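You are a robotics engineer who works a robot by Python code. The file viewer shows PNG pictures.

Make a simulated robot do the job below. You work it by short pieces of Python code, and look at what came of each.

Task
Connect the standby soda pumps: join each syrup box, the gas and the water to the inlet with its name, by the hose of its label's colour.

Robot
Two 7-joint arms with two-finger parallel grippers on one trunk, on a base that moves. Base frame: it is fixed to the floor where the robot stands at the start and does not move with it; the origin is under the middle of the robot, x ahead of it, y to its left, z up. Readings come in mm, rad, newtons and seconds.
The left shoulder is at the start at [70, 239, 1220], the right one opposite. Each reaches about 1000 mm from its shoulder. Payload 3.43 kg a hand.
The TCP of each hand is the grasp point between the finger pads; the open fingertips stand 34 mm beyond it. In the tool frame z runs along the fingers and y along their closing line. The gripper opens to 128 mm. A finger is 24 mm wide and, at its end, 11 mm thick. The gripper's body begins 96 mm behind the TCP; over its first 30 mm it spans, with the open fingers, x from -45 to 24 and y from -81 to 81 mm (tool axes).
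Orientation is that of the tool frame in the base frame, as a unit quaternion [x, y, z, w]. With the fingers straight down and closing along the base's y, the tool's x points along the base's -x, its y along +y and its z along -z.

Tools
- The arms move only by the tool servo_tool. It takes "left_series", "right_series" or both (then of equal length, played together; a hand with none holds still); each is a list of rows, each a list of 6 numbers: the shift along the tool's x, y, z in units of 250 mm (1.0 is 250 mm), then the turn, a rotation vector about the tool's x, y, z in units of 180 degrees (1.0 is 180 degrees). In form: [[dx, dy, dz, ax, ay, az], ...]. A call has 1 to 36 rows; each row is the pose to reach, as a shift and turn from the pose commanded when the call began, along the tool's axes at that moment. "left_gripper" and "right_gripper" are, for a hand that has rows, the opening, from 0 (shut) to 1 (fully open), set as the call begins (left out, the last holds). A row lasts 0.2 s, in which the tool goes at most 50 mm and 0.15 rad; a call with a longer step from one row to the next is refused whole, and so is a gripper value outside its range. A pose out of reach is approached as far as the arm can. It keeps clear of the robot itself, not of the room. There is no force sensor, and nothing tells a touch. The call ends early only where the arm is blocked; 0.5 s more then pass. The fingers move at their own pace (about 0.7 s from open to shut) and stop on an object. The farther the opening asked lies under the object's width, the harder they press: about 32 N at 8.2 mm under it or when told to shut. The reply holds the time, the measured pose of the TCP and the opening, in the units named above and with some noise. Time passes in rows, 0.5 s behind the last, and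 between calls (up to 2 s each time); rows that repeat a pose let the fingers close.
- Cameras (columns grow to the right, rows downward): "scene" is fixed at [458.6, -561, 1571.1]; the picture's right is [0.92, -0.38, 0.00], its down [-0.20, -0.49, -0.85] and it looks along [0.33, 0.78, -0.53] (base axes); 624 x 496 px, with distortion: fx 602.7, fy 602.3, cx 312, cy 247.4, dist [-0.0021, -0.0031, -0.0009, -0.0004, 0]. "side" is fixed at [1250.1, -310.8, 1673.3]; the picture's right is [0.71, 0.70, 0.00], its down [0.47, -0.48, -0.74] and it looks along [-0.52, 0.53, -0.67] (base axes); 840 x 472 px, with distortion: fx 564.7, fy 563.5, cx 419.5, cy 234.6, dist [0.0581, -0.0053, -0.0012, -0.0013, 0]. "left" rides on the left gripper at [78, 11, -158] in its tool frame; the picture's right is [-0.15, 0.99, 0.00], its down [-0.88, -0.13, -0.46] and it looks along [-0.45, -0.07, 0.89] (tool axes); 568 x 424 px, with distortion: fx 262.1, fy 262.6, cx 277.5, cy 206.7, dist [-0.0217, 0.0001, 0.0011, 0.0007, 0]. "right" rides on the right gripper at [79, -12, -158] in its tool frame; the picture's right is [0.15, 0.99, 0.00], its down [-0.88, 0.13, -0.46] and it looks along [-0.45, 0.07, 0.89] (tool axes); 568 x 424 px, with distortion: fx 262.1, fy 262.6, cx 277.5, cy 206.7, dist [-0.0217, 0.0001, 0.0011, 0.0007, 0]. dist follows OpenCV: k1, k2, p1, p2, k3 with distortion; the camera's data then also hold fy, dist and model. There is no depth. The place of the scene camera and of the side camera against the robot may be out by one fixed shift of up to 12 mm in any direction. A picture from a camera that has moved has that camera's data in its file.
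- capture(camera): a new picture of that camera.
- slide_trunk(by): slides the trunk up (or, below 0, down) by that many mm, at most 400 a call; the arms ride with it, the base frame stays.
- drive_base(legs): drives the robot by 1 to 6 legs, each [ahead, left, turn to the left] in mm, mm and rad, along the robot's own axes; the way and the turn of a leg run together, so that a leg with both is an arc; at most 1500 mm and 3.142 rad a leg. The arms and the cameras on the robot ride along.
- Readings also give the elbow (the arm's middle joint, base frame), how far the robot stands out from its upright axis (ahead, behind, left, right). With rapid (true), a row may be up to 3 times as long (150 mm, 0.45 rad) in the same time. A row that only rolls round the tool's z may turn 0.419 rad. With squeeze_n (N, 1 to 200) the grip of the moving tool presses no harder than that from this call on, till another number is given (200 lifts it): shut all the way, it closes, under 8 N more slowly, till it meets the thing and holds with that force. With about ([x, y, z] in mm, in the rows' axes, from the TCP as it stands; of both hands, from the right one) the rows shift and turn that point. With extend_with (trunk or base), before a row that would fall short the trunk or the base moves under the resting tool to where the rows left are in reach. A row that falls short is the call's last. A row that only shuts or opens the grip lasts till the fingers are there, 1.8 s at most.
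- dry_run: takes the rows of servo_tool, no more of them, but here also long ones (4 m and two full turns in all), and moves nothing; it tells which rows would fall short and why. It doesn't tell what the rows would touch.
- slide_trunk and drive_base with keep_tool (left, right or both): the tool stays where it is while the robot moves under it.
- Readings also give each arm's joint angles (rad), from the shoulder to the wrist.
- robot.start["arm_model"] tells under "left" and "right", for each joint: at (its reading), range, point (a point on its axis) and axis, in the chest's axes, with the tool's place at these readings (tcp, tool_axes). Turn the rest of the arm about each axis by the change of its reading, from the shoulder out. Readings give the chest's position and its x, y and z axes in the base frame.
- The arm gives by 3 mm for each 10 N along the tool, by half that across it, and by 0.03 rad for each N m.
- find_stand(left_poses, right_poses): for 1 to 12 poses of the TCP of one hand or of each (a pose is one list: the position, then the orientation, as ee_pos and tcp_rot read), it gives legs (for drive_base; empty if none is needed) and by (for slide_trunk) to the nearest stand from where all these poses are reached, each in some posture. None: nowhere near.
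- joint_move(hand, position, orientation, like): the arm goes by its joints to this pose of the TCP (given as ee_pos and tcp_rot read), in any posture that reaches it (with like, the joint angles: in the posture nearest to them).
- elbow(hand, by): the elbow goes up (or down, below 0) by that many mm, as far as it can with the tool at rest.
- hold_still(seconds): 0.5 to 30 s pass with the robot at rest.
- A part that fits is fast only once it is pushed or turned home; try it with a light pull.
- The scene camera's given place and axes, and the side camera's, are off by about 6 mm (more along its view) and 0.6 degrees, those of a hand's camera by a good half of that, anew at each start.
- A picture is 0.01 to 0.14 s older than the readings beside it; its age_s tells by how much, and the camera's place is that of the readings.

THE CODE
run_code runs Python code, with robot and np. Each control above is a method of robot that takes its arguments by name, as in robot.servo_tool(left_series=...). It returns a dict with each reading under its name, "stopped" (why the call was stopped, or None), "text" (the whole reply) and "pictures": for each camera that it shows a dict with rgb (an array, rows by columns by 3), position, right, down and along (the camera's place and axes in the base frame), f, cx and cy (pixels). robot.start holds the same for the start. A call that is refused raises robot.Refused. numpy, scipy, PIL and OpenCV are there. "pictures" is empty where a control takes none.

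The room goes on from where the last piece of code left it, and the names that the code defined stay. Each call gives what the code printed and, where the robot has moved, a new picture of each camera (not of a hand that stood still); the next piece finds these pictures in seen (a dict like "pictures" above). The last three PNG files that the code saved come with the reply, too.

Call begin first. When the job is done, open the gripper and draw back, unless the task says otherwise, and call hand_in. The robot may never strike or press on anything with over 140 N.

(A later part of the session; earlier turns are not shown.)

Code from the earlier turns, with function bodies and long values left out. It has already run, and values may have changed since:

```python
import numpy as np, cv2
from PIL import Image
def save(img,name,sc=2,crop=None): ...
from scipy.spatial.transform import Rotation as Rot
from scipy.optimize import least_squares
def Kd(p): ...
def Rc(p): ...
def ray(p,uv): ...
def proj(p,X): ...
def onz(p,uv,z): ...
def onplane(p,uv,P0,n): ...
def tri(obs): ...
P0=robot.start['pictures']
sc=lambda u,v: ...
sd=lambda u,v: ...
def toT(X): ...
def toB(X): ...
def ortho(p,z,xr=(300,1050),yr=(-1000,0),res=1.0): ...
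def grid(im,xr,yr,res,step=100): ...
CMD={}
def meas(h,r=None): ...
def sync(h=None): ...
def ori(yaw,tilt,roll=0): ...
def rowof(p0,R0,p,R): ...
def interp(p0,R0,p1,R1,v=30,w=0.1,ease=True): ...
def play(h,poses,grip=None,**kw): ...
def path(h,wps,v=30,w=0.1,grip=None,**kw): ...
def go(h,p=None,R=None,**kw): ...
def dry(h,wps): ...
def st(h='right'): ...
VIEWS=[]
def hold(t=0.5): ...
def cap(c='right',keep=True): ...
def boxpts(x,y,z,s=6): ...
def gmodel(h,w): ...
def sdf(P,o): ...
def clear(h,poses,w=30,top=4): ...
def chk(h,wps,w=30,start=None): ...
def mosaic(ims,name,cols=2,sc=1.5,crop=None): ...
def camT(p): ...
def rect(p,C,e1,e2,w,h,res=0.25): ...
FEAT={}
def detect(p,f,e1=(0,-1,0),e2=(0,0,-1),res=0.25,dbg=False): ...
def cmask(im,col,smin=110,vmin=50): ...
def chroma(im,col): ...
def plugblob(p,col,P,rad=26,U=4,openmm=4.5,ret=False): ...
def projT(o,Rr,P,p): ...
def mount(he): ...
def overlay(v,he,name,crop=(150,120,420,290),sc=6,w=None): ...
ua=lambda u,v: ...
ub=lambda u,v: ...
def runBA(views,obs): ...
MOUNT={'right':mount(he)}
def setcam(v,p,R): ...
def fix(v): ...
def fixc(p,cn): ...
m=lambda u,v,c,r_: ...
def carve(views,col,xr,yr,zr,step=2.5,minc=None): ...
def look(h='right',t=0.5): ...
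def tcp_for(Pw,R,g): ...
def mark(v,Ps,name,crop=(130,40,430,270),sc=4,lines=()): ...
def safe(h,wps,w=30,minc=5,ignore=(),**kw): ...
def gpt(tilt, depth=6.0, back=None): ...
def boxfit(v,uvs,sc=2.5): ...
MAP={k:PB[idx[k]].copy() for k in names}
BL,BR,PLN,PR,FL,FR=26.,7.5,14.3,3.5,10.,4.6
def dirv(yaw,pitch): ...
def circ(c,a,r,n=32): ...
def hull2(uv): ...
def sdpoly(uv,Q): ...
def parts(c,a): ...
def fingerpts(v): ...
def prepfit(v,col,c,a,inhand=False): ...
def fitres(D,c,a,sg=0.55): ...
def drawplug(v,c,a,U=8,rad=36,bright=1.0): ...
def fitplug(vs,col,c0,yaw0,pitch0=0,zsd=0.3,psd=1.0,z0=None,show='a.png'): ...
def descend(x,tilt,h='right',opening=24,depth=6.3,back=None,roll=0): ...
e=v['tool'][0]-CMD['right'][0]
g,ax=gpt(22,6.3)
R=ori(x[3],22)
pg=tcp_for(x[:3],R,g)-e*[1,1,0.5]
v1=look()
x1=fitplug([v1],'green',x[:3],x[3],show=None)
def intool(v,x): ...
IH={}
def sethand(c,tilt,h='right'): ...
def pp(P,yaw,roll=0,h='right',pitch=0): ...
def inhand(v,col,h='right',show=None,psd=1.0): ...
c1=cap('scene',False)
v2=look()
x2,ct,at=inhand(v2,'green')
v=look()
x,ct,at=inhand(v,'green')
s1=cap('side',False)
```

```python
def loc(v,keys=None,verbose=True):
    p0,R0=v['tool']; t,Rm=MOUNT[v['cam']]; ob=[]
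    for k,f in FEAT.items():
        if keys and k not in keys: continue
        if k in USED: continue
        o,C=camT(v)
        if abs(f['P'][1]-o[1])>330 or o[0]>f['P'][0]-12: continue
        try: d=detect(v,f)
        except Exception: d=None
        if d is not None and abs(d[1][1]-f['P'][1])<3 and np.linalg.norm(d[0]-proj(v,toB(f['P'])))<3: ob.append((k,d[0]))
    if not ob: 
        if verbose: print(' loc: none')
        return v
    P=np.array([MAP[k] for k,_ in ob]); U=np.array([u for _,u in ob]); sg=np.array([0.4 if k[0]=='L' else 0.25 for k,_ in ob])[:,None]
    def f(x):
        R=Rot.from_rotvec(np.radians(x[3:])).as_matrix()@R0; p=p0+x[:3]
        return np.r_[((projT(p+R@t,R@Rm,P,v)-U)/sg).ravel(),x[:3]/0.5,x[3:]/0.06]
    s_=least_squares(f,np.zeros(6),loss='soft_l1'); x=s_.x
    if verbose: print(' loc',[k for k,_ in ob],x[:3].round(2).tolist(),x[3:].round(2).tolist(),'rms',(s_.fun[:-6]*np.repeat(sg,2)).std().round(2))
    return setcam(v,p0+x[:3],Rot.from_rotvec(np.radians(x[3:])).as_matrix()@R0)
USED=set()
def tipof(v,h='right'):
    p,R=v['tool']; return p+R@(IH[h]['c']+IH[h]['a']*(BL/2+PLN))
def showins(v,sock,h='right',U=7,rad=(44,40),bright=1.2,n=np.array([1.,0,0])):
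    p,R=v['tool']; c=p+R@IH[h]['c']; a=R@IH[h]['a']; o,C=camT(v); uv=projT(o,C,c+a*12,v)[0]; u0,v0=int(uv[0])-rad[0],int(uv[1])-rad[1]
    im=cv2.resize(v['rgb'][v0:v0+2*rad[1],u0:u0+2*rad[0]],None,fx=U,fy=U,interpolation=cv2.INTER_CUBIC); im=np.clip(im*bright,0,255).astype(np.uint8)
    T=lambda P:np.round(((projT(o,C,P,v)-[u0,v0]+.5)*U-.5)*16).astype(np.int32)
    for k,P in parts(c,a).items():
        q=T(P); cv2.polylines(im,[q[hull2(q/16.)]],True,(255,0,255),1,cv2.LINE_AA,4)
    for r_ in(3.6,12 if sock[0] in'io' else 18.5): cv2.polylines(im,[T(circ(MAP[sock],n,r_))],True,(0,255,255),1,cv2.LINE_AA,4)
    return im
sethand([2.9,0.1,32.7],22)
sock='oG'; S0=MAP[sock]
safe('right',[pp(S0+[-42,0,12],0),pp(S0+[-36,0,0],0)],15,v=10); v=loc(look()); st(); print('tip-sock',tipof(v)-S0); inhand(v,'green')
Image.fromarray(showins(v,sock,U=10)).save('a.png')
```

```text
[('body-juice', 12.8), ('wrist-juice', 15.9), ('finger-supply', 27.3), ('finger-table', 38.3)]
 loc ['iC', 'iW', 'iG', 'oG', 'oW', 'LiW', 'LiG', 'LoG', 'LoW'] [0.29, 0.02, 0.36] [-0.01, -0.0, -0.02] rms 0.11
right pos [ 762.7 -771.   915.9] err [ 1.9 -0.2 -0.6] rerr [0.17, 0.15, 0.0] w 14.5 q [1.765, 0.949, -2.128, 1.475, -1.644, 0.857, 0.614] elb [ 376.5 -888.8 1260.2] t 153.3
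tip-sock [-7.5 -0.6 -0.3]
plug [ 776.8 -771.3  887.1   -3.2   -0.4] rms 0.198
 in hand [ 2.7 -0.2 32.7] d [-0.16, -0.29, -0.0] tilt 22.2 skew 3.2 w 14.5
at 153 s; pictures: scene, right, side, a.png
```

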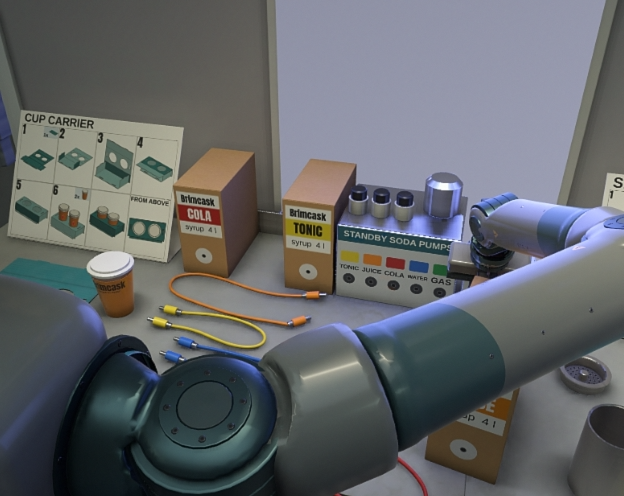

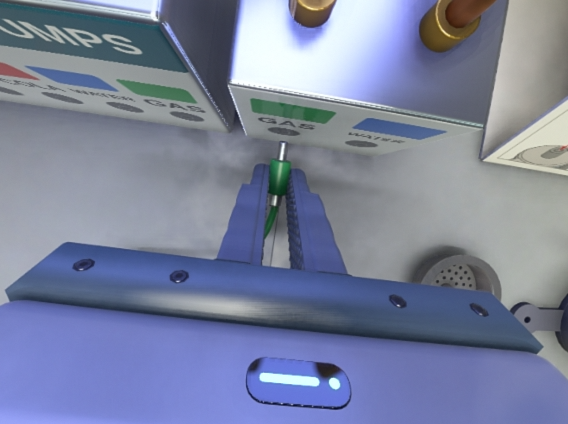

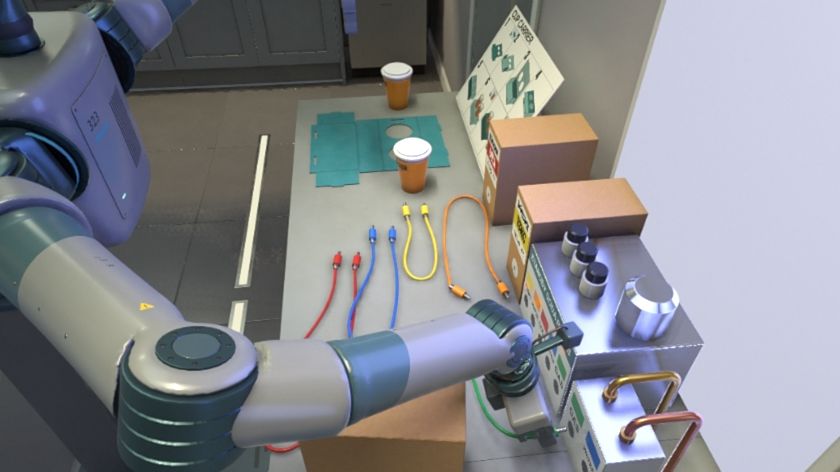

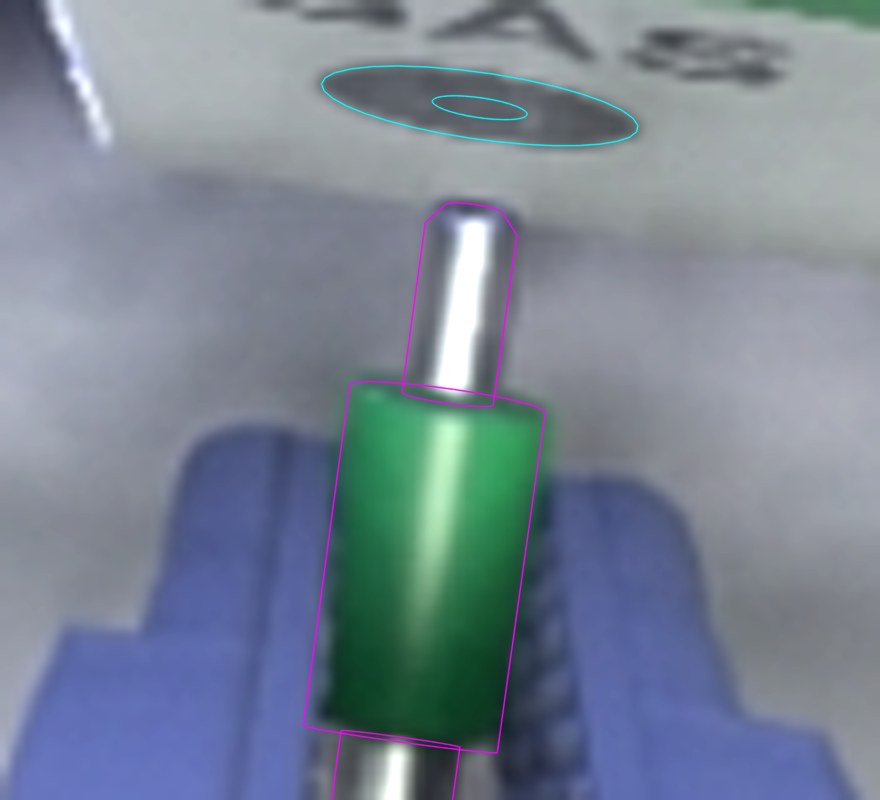

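```python
def nudge(d,h='right',v=2.5):
    p,R=CMD[h]; return go(h,p+np.array(d,float),R,v=v)
def rep(sock,h='right'):
    v=loc(look(h),verbose=False); e=tipof(v,h)-MAP[sock]; print('tip-sock',e,'give',v['tool'][0]-CMD[h][0],'w',v['w']); return v,e
nudge([5.5,0.6,0.3]); v1,e=rep(sock)
nudge([0,-e[1]*0.7,-e[2]*0.7]); nudge([7,0,0],v=1.5); v2,e=rep(sock)
mosaic([showins(v1,sock),showins(v2,sock)],'a.png',2,1)
```

```text
tip-sock [-1.9  1.   1.2] give [1.3 0.4 1. ] w 14.5
tip-sock [ 0.9  0.2 -1.8] give [-2.5  0.2 -0.8] w 14.5
at 158 s; pictures: scene, right, side, a.png
```

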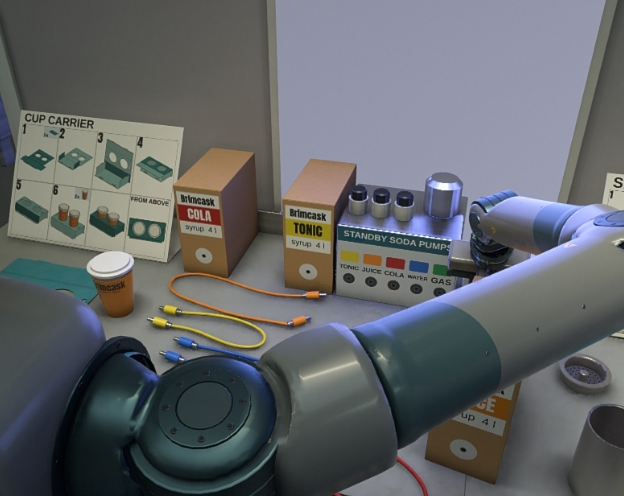

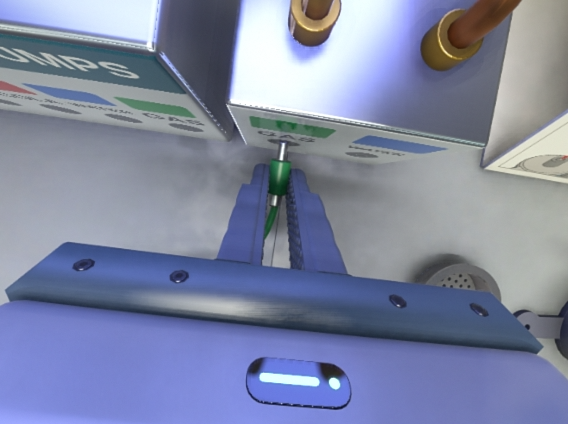

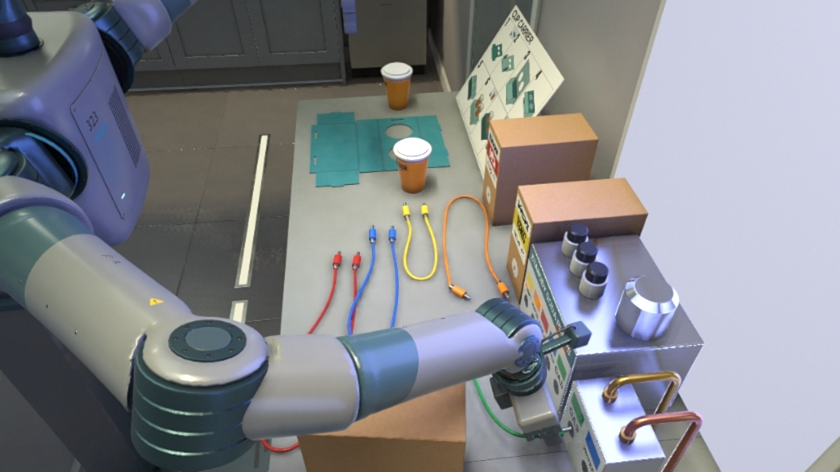

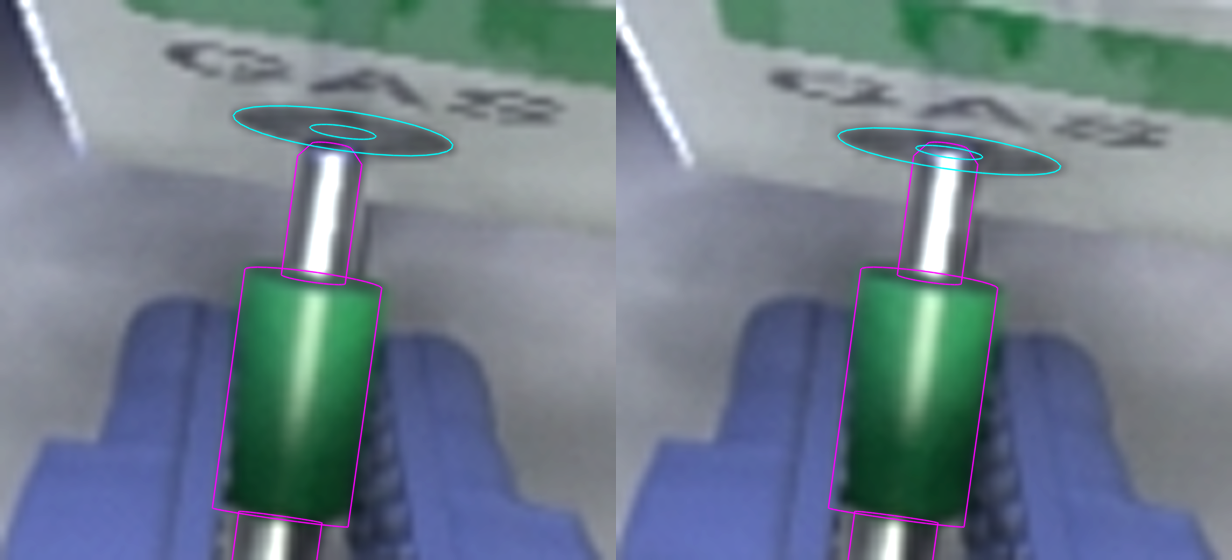

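```python
nudge([-14,0,0]); base=CMD['right'][0].copy()
def probe(tag):
    v0=look(); v=loc(v0,verbose=False); c=CMD['right']
    print(f'{tag:10s}','vis',(v['tool'][0]-c[0]).round(2).tolist(),'rot',np.degrees(Rot.from_matrix(v['tool'][1]@c[1].T).as_rotvec()).round(2).tolist(),'read',(v0['tcp'][0]-c[0]).round(1).tolist(),'fix',(v0['tool'][0]-c[0]).round(1).tolist(),'tip',tipof(v)-MAP[sock])
    return v
probe('back');probe('hold');probe('hold')
for i in range(3): nudge([0,0,0]); probe('zero')
for d in([0,0,.5],[0,0,.5],[0,0,-.5],[0,0,-.5],[1,0,0],[1,0,0],[-2,0,0]): nudge(d); v=probe(str(d))
loc(look());
```

```text
back       vis [2.23, -0.57, -0.22] rot [0.15, 0.17, -0.05] read [3.4, 0.3, 1.1] fix [2.6, -0.8, 0.0] tip [-8.1 -0.7 -0.9]
hold       vis [2.27, -0.58, -0.32] rot [0.2, 0.19, -0.04] read [3.4, 0.3, 1.0] fix [2.6, -0.6, 0.0] tip [-8.  -0.6 -1. ]
hold       vis [2.3, -0.54, -0.37] rot [0.2, 0.2, -0.04] read [3.5, 0.4, 1.0] fix [2.6, -0.6, -0.1] tip [-8.  -0.6 -1. ]
zero       vis [2.32, -0.5, -0.4] rot [0.2, 0.19, -0.03] read [3.5, 0.4, 1.0] fix [2.6, -0.6, -0.1] tip [-8.  -0.6 -1.1]
zero       vis [2.3, -0.51, -0.35] rot [0.2, 0.2, -0.04] read [3.5, 0.4, 1.0] fix [2.6, -0.6, 0.0] tip [-8.  -0.6 -1. ]
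zero       vis [2.3, -0.54, -0.34] rot [0.2, 0.2, -0.04] read [3.5, 0.4, 1.0] fix [2.6, -0.6, 0.0] tip [-8.  -0.6 -1. ]
[0, 0, 0.5] vis [2.01, -0.09, 0.5] rot [0.26, 0.17, -0.02] read [2.1, 0.7, 0.5] fix [0.7, -0.5, 0.7] tip [-8.3 -0.1  0.4]
[0, 0, 0.5] vis [1.23, 0.13, 0.14] rot [0.13, 0.13, -0.04] read [1.7, 1.2, 0.9] fix [1.2, -0.1, 0.7] tip [-9.   0.   0.5]
[0, 0, -0.5] vis [2.21, -0.08, 0.54] rot [0.26, 0.26, -0.02] read [1.6, 0.4, 0.1] fix [0.7, 0.2, 0.6] tip [-8.1 -0.1  0.3]
[0, 0, -0.5] vis [2.17, 0.4, 0.69] rot [0.19, 0.23, -0.03] read [1.5, 0.9, 0.2] fix [0.7, 0.5, 0.7] tip [-8.1  0.3  0. ]
[1, 0, 0]  vis [1.19, 0.36, 0.61] rot [0.19, 0.23, -0.03] read [0.5, 0.9, 0.2] fix [-0.3, 0.5, 0.7] tip [-8.1  0.3 -0.1]
[1, 0, 0]  vis [1.17, 0.62, -0.11] rot [0.15, 0.16, 0.0] read [-0.6, 1.6, -0.4] fix [0.5, 1.2, 0.1] tip [-7.1  0.6 -0.7]
[-2, 0, 0] vis [1.25, 0.56, -0.41] rot [0.16, 0.15, -0.02] read [-0.3, 2.0, 0.3] fix [0.2, 0.9, -0.5] tip [-9.   0.5 -1. ]
 loc ['iG', 'oG', 'oW', 'LiG', 'LoG', 'LoW'] [1.09, -0.59, 0.01] [-0.01, -0.01, -0.0] rms 0.08
at 172 s; pictures: scene, right, side
```

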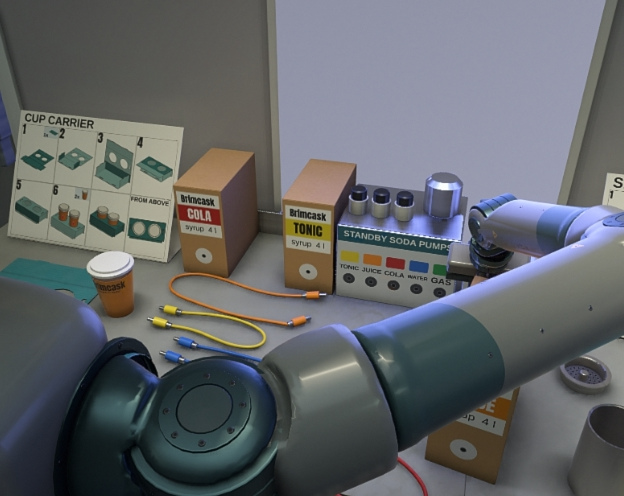

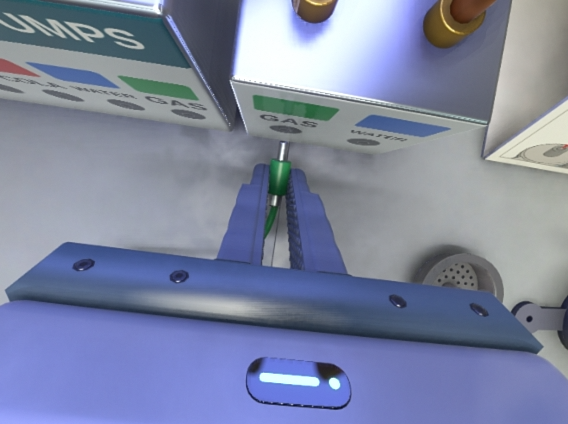

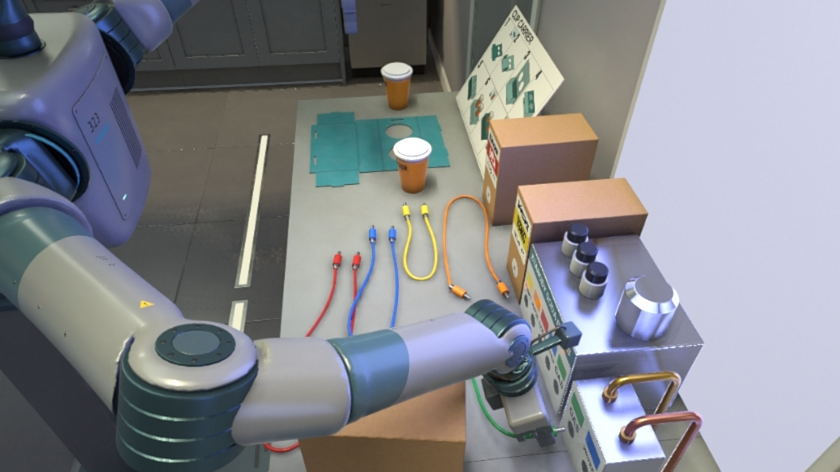

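```python
def rep(sock,h='right',tag=''):
    v=loc(look(h),verbose=False); e=tipof(v,h)-MAP[sock]
    print(tag,'tip-sock',e.round(2).tolist(),'give',(v['tool'][0]-CMD[h][0]).round(1).tolist(),'rot',np.degrees(Rot.from_matrix(v['tool'][1]@CMD[h][1].T).as_rotvec()).round(2).tolist(),'w',v['w']); return v,e
def align(sock,tgt=(-1.5,0,0),tol=0.35,n=7,h='right'):
    tgt=np.array(tgt,float)
    for i in range(n):
        v,e=rep(sock,h,'  al'); d=tgt-e
        if abs(d[1])<tol and abs(d[2])<tol and abs(d[0])<1.2: return v,e
        nudge(d*[0.9,0.75,0.75],h,v=4)
    return rep(sock,h,'  al')
v1,e=align(sock)
nudge([-e[0]+2.5,0,0],v=5); v2,e=rep(sock)
mosaic([showins(v1,sock),showins(v2,sock)],'a.png',2,1)
```

```text
al tip-sock [-9.05, 0.5, -1.16] give [1.2, 0.5, -0.5] rot [0.24, 0.18, -0.0] w 14.5
  al tip-sock [-1.65, 0.35, -0.94] give [1.9, 0.8, -1.1] rot [0.21, 0.2, -0.03] w 14.5
  al tip-sock [-1.43, -0.27, -0.22] give [1.9, 0.4, -1.2] rot [0.21, 0.15, -0.04] w 14.5
 tip-sock [0.2, -0.16, 0.05] give [-0.2, 0.5, -0.7] rot [0.14, 0.44, 0.03] w 14.5
at 176 s; pictures: scene, right, side, a.png
```

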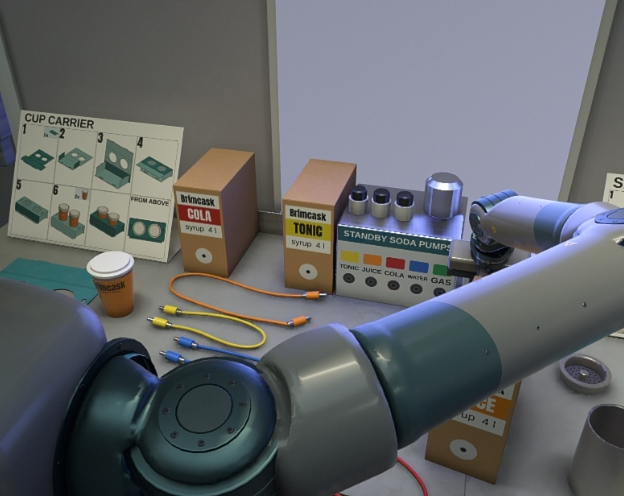

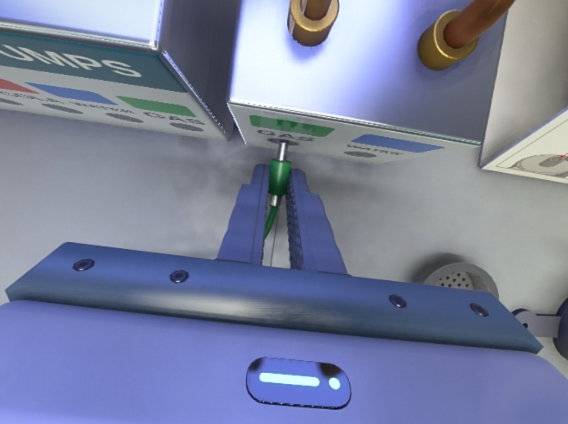

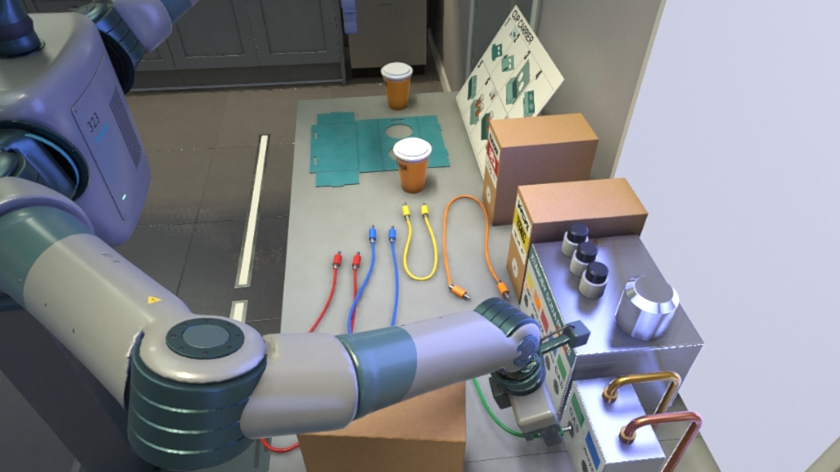

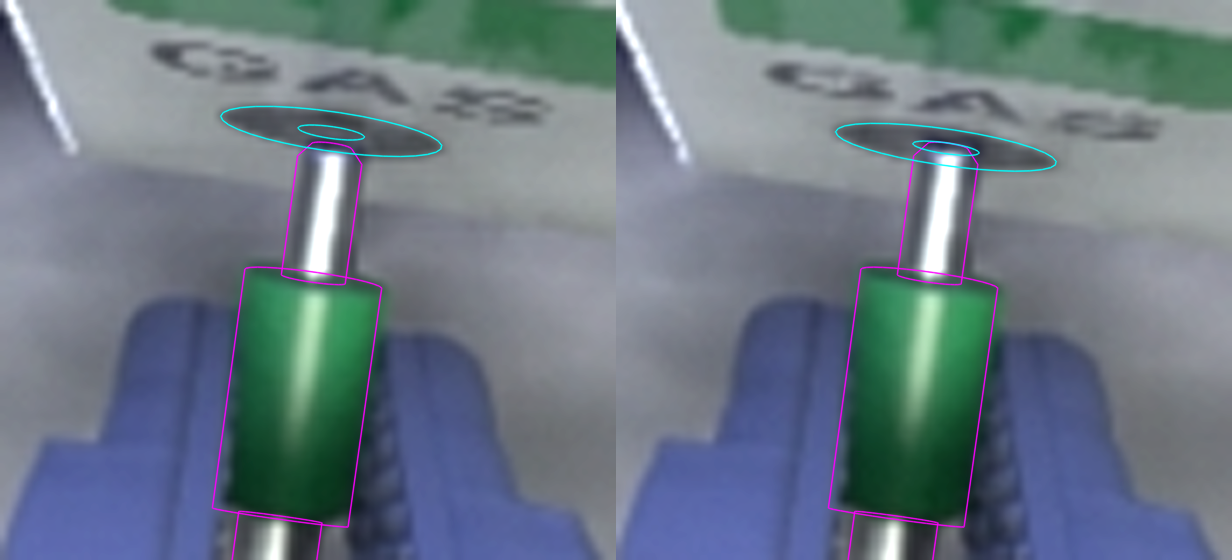

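```python
nudge([-14,0,0],v=4); v,e=rep(sock)
s1=fixc(cap('side',False),'side'); p,R=v['tool']
def pitched(dp,h='right',piv=-6):
    a=np.radians(IH[h]['tilt']-dp); a1=np.array([np.cos(a),0,np.sin(a)]); return IH[h]['c']+IH[h]['a']*piv-a1*piv,a1
ims=[]
for vv in(s1,v):
    for dp in(0,8,16):
        c,a=pitched(dp); ims.append(drawplug(vv,p+R@c,R@a,bright=1.2))
mosaic(ims,'a.png',3,1)
mosaic([VIEWS[i]['rgb'] for i in range(len(VIEWS)) if VIEWS[i]['w']<15 and VIEWS[i]['w']>14][:5]+[v['rgb']],'b.png',6,6,(258,135,302,215))
```

```text
tip-sock [-11.62, -0.42, 0.78] give [1.8, 0.3, -0.1] rot [0.16, 0.24, -0.02] w 14.5
at 178 s; pictures: scene, right, side, a.png, b.png
```

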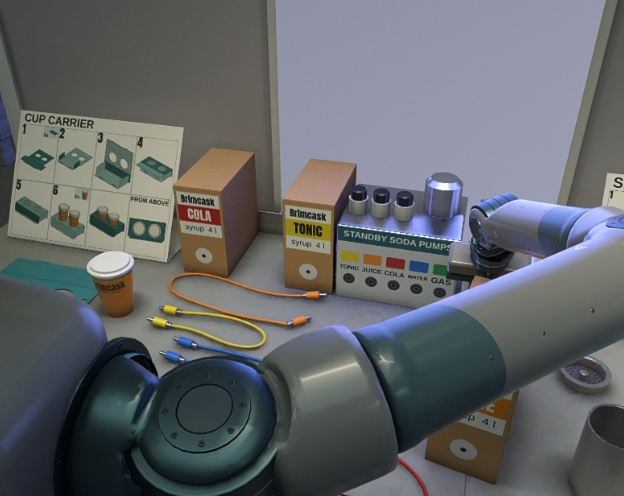

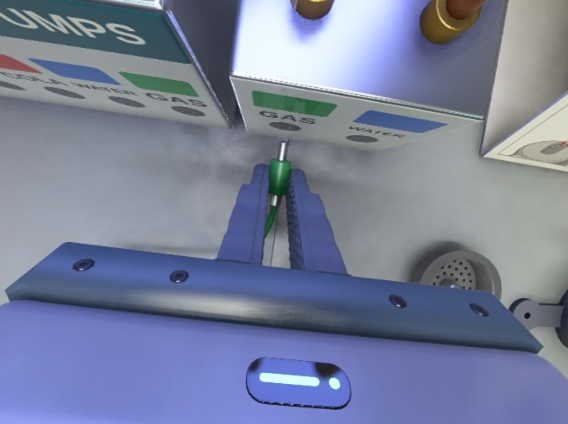

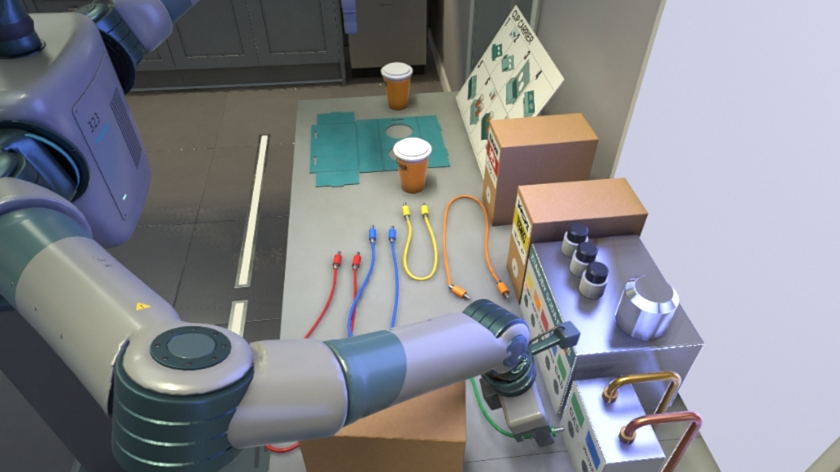

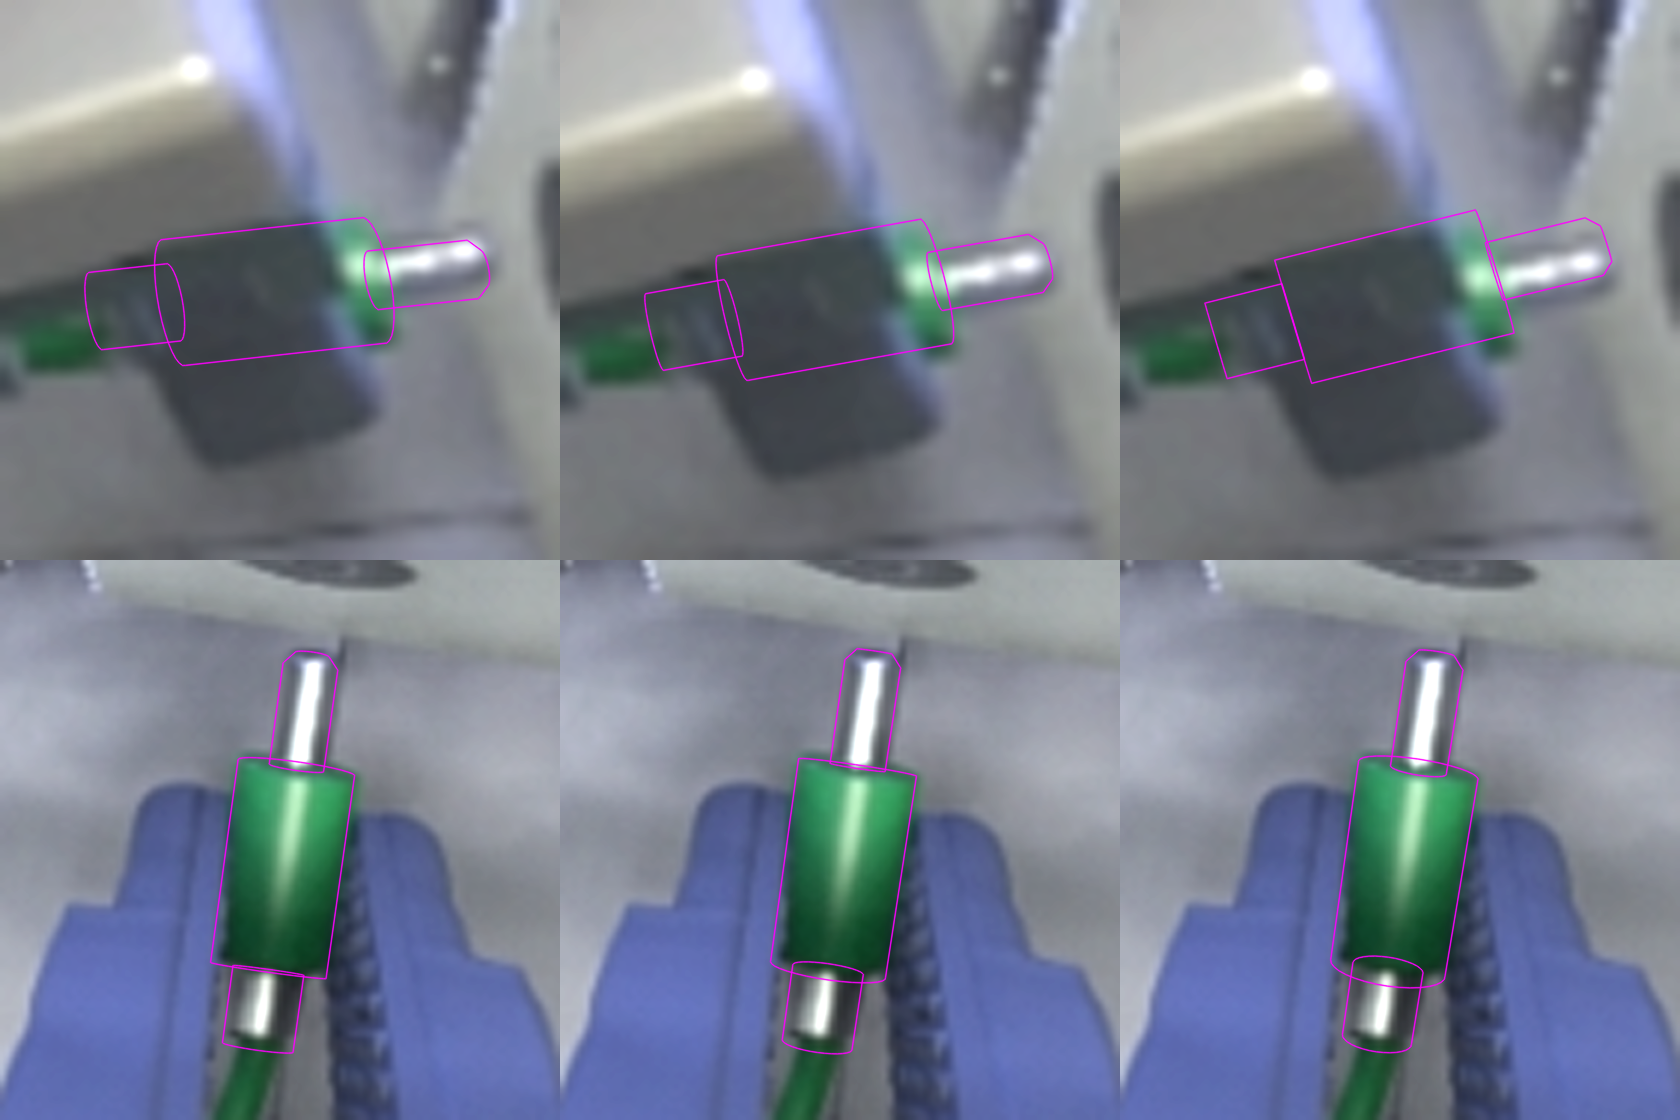

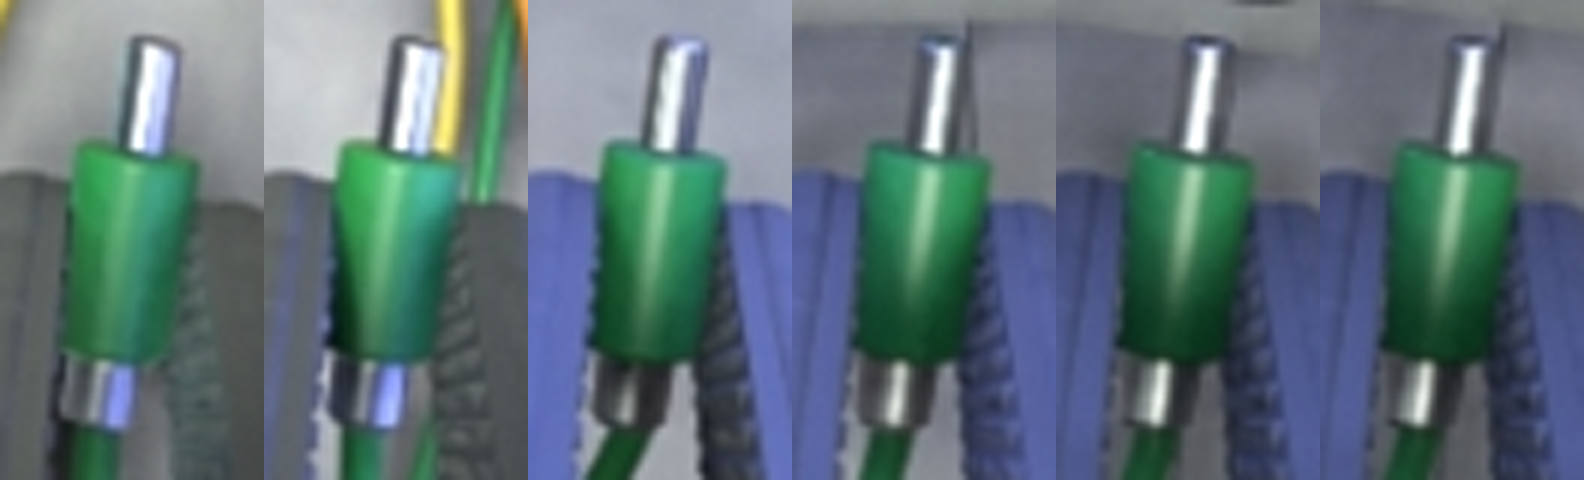

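```python
sync('left'); st('left')
LV=[]
wps=[([560,-80,1200],ori(-120,10)),([620,-300,1080],ori(-70,35)),([680,-380,1020],ori(-40,45)),([660,-300,1000],ori(-10,45)),([690,-480,980],ori(-55,50)),([690,-560,950],ori(-75,55))]
print(chk('left',wps,128)); print(dry('left',wps))
```

```text
left pos [ 537.    39.9 1232.3] err [0. 0. 0.] rerr [0.0, 0.0, 0.0] w 128.0 q [1.909, 0.979, -1.339, 1.815, -1.237, 2.009, -2.208] elb [ 322.3  255.3 1314.7] t 178.4
[('finger-pump', 40.1), ('finger-tonic', 41.7), ('body-tonic', 62.1), ('body-pump', 65.5)]
every row is in reach
at 178 s; pictures: scene, side
```

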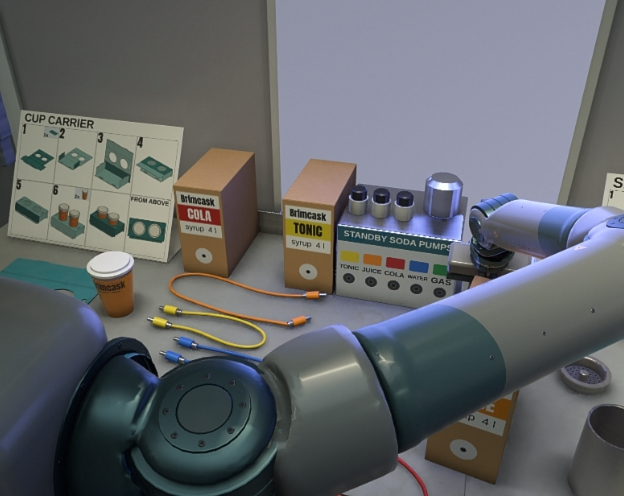

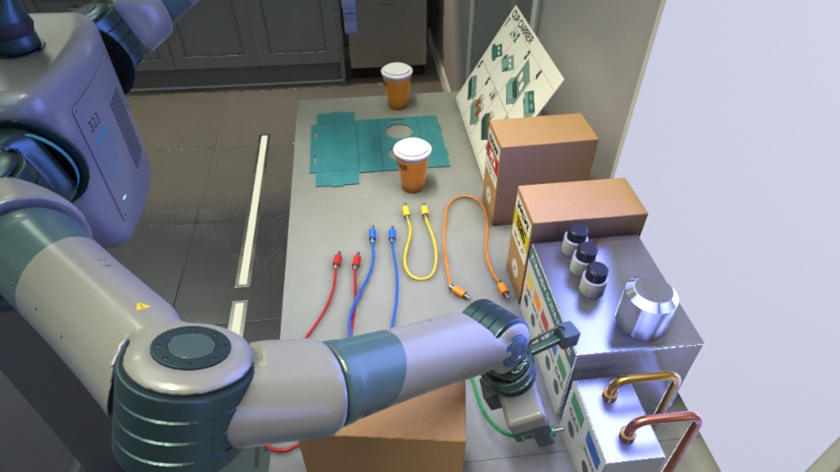

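```python
for i,(p_,R_) in enumerate(wps):
    go('left',p_,R_,grip=(30/128 if i==1 else None)); hold(); st('left')
    if i>0: LV.append(cap('left'))
st('right')
mosaic([x['rgb'] for x in LV],'a.png',2,1.4,(0,0,568,280))
save(LV[-1]['rgb'],'b.png',5,(150,60,410,280))
save(P0['left']['rgb'],'c.png',4,(150,120,420,260))
```

```text
left pos [ 559.7  -77.5 1201. ] err [-0.3  2.5  1. ] rerr [-0.08, -0.22, 0.08] w 128.0 q [2.053, 0.819, -1.681, 1.791, -1.044, 1.651, -1.117] elb [ 360.8  209.9 1371.6] t 182.9
left pos [ 619.8 -297.9 1081.2] err [-0.2  2.1  1.2] rerr [-0.34, -0.14, 0.07] w 30.1 q [1.854, 0.602, -1.812, 1.937, -1.419, 0.799, 0.063] elb [ 438.2  136.7 1320.4] t 186.5
left pos [ 679.5 -378.6 1020.8] err [-0.5  1.4  0.8] rerr [-0.32, -0.24, -0.17] w 30.1 q [1.689, 0.386, -1.82, 1.922, -2.264, 0.866, 1.138] elb [ 486.8   55.9 1266.3] t 189.3
left pos [ 660.4 -299.4 1000.2] err [0.4 0.6 0.2] rerr [-0.24, -0.34, 0.01] w 30.1 q [1.627, 0.403, -1.794, 2.093, -2.44, 1.37, 1.66] elb [ 486.3   65.5 1238.5] t 192.2
left pos [ 692.2 -481.8  982.4] err [ 2.2 -1.8  2.4] rerr [-0.15, -0.14, 0.27] w 30.1 q [1.648, 0.206, -1.906, 1.693, -2.288, 0.557, 0.997] elb [ 509.4  -16.8 1242.1] t 195.6
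left pos [ 690.8 -559.2  951.4] err [0.8 0.8 1.4] rerr [-0.07, -0.34, 0.03] w 30.1 q [1.805, -0.096, -2.37, 1.384, -1.876, -0.155, 0.707] elb [ 503.9 -139.3 1297.6] t 198.1
right pos [ 758.  -771.   918.5] err [1.8 0.7 0.9] rerr [0.12, 0.3, -0.01] w 14.5 q [1.785, 0.955, -2.152, 1.497, -1.648, 0.852, 0.632] elb [ 372.8 -893.  1264.6] t 198.1
at 198 s; pictures: scene, left, side, a.png, b.png, c.png
```

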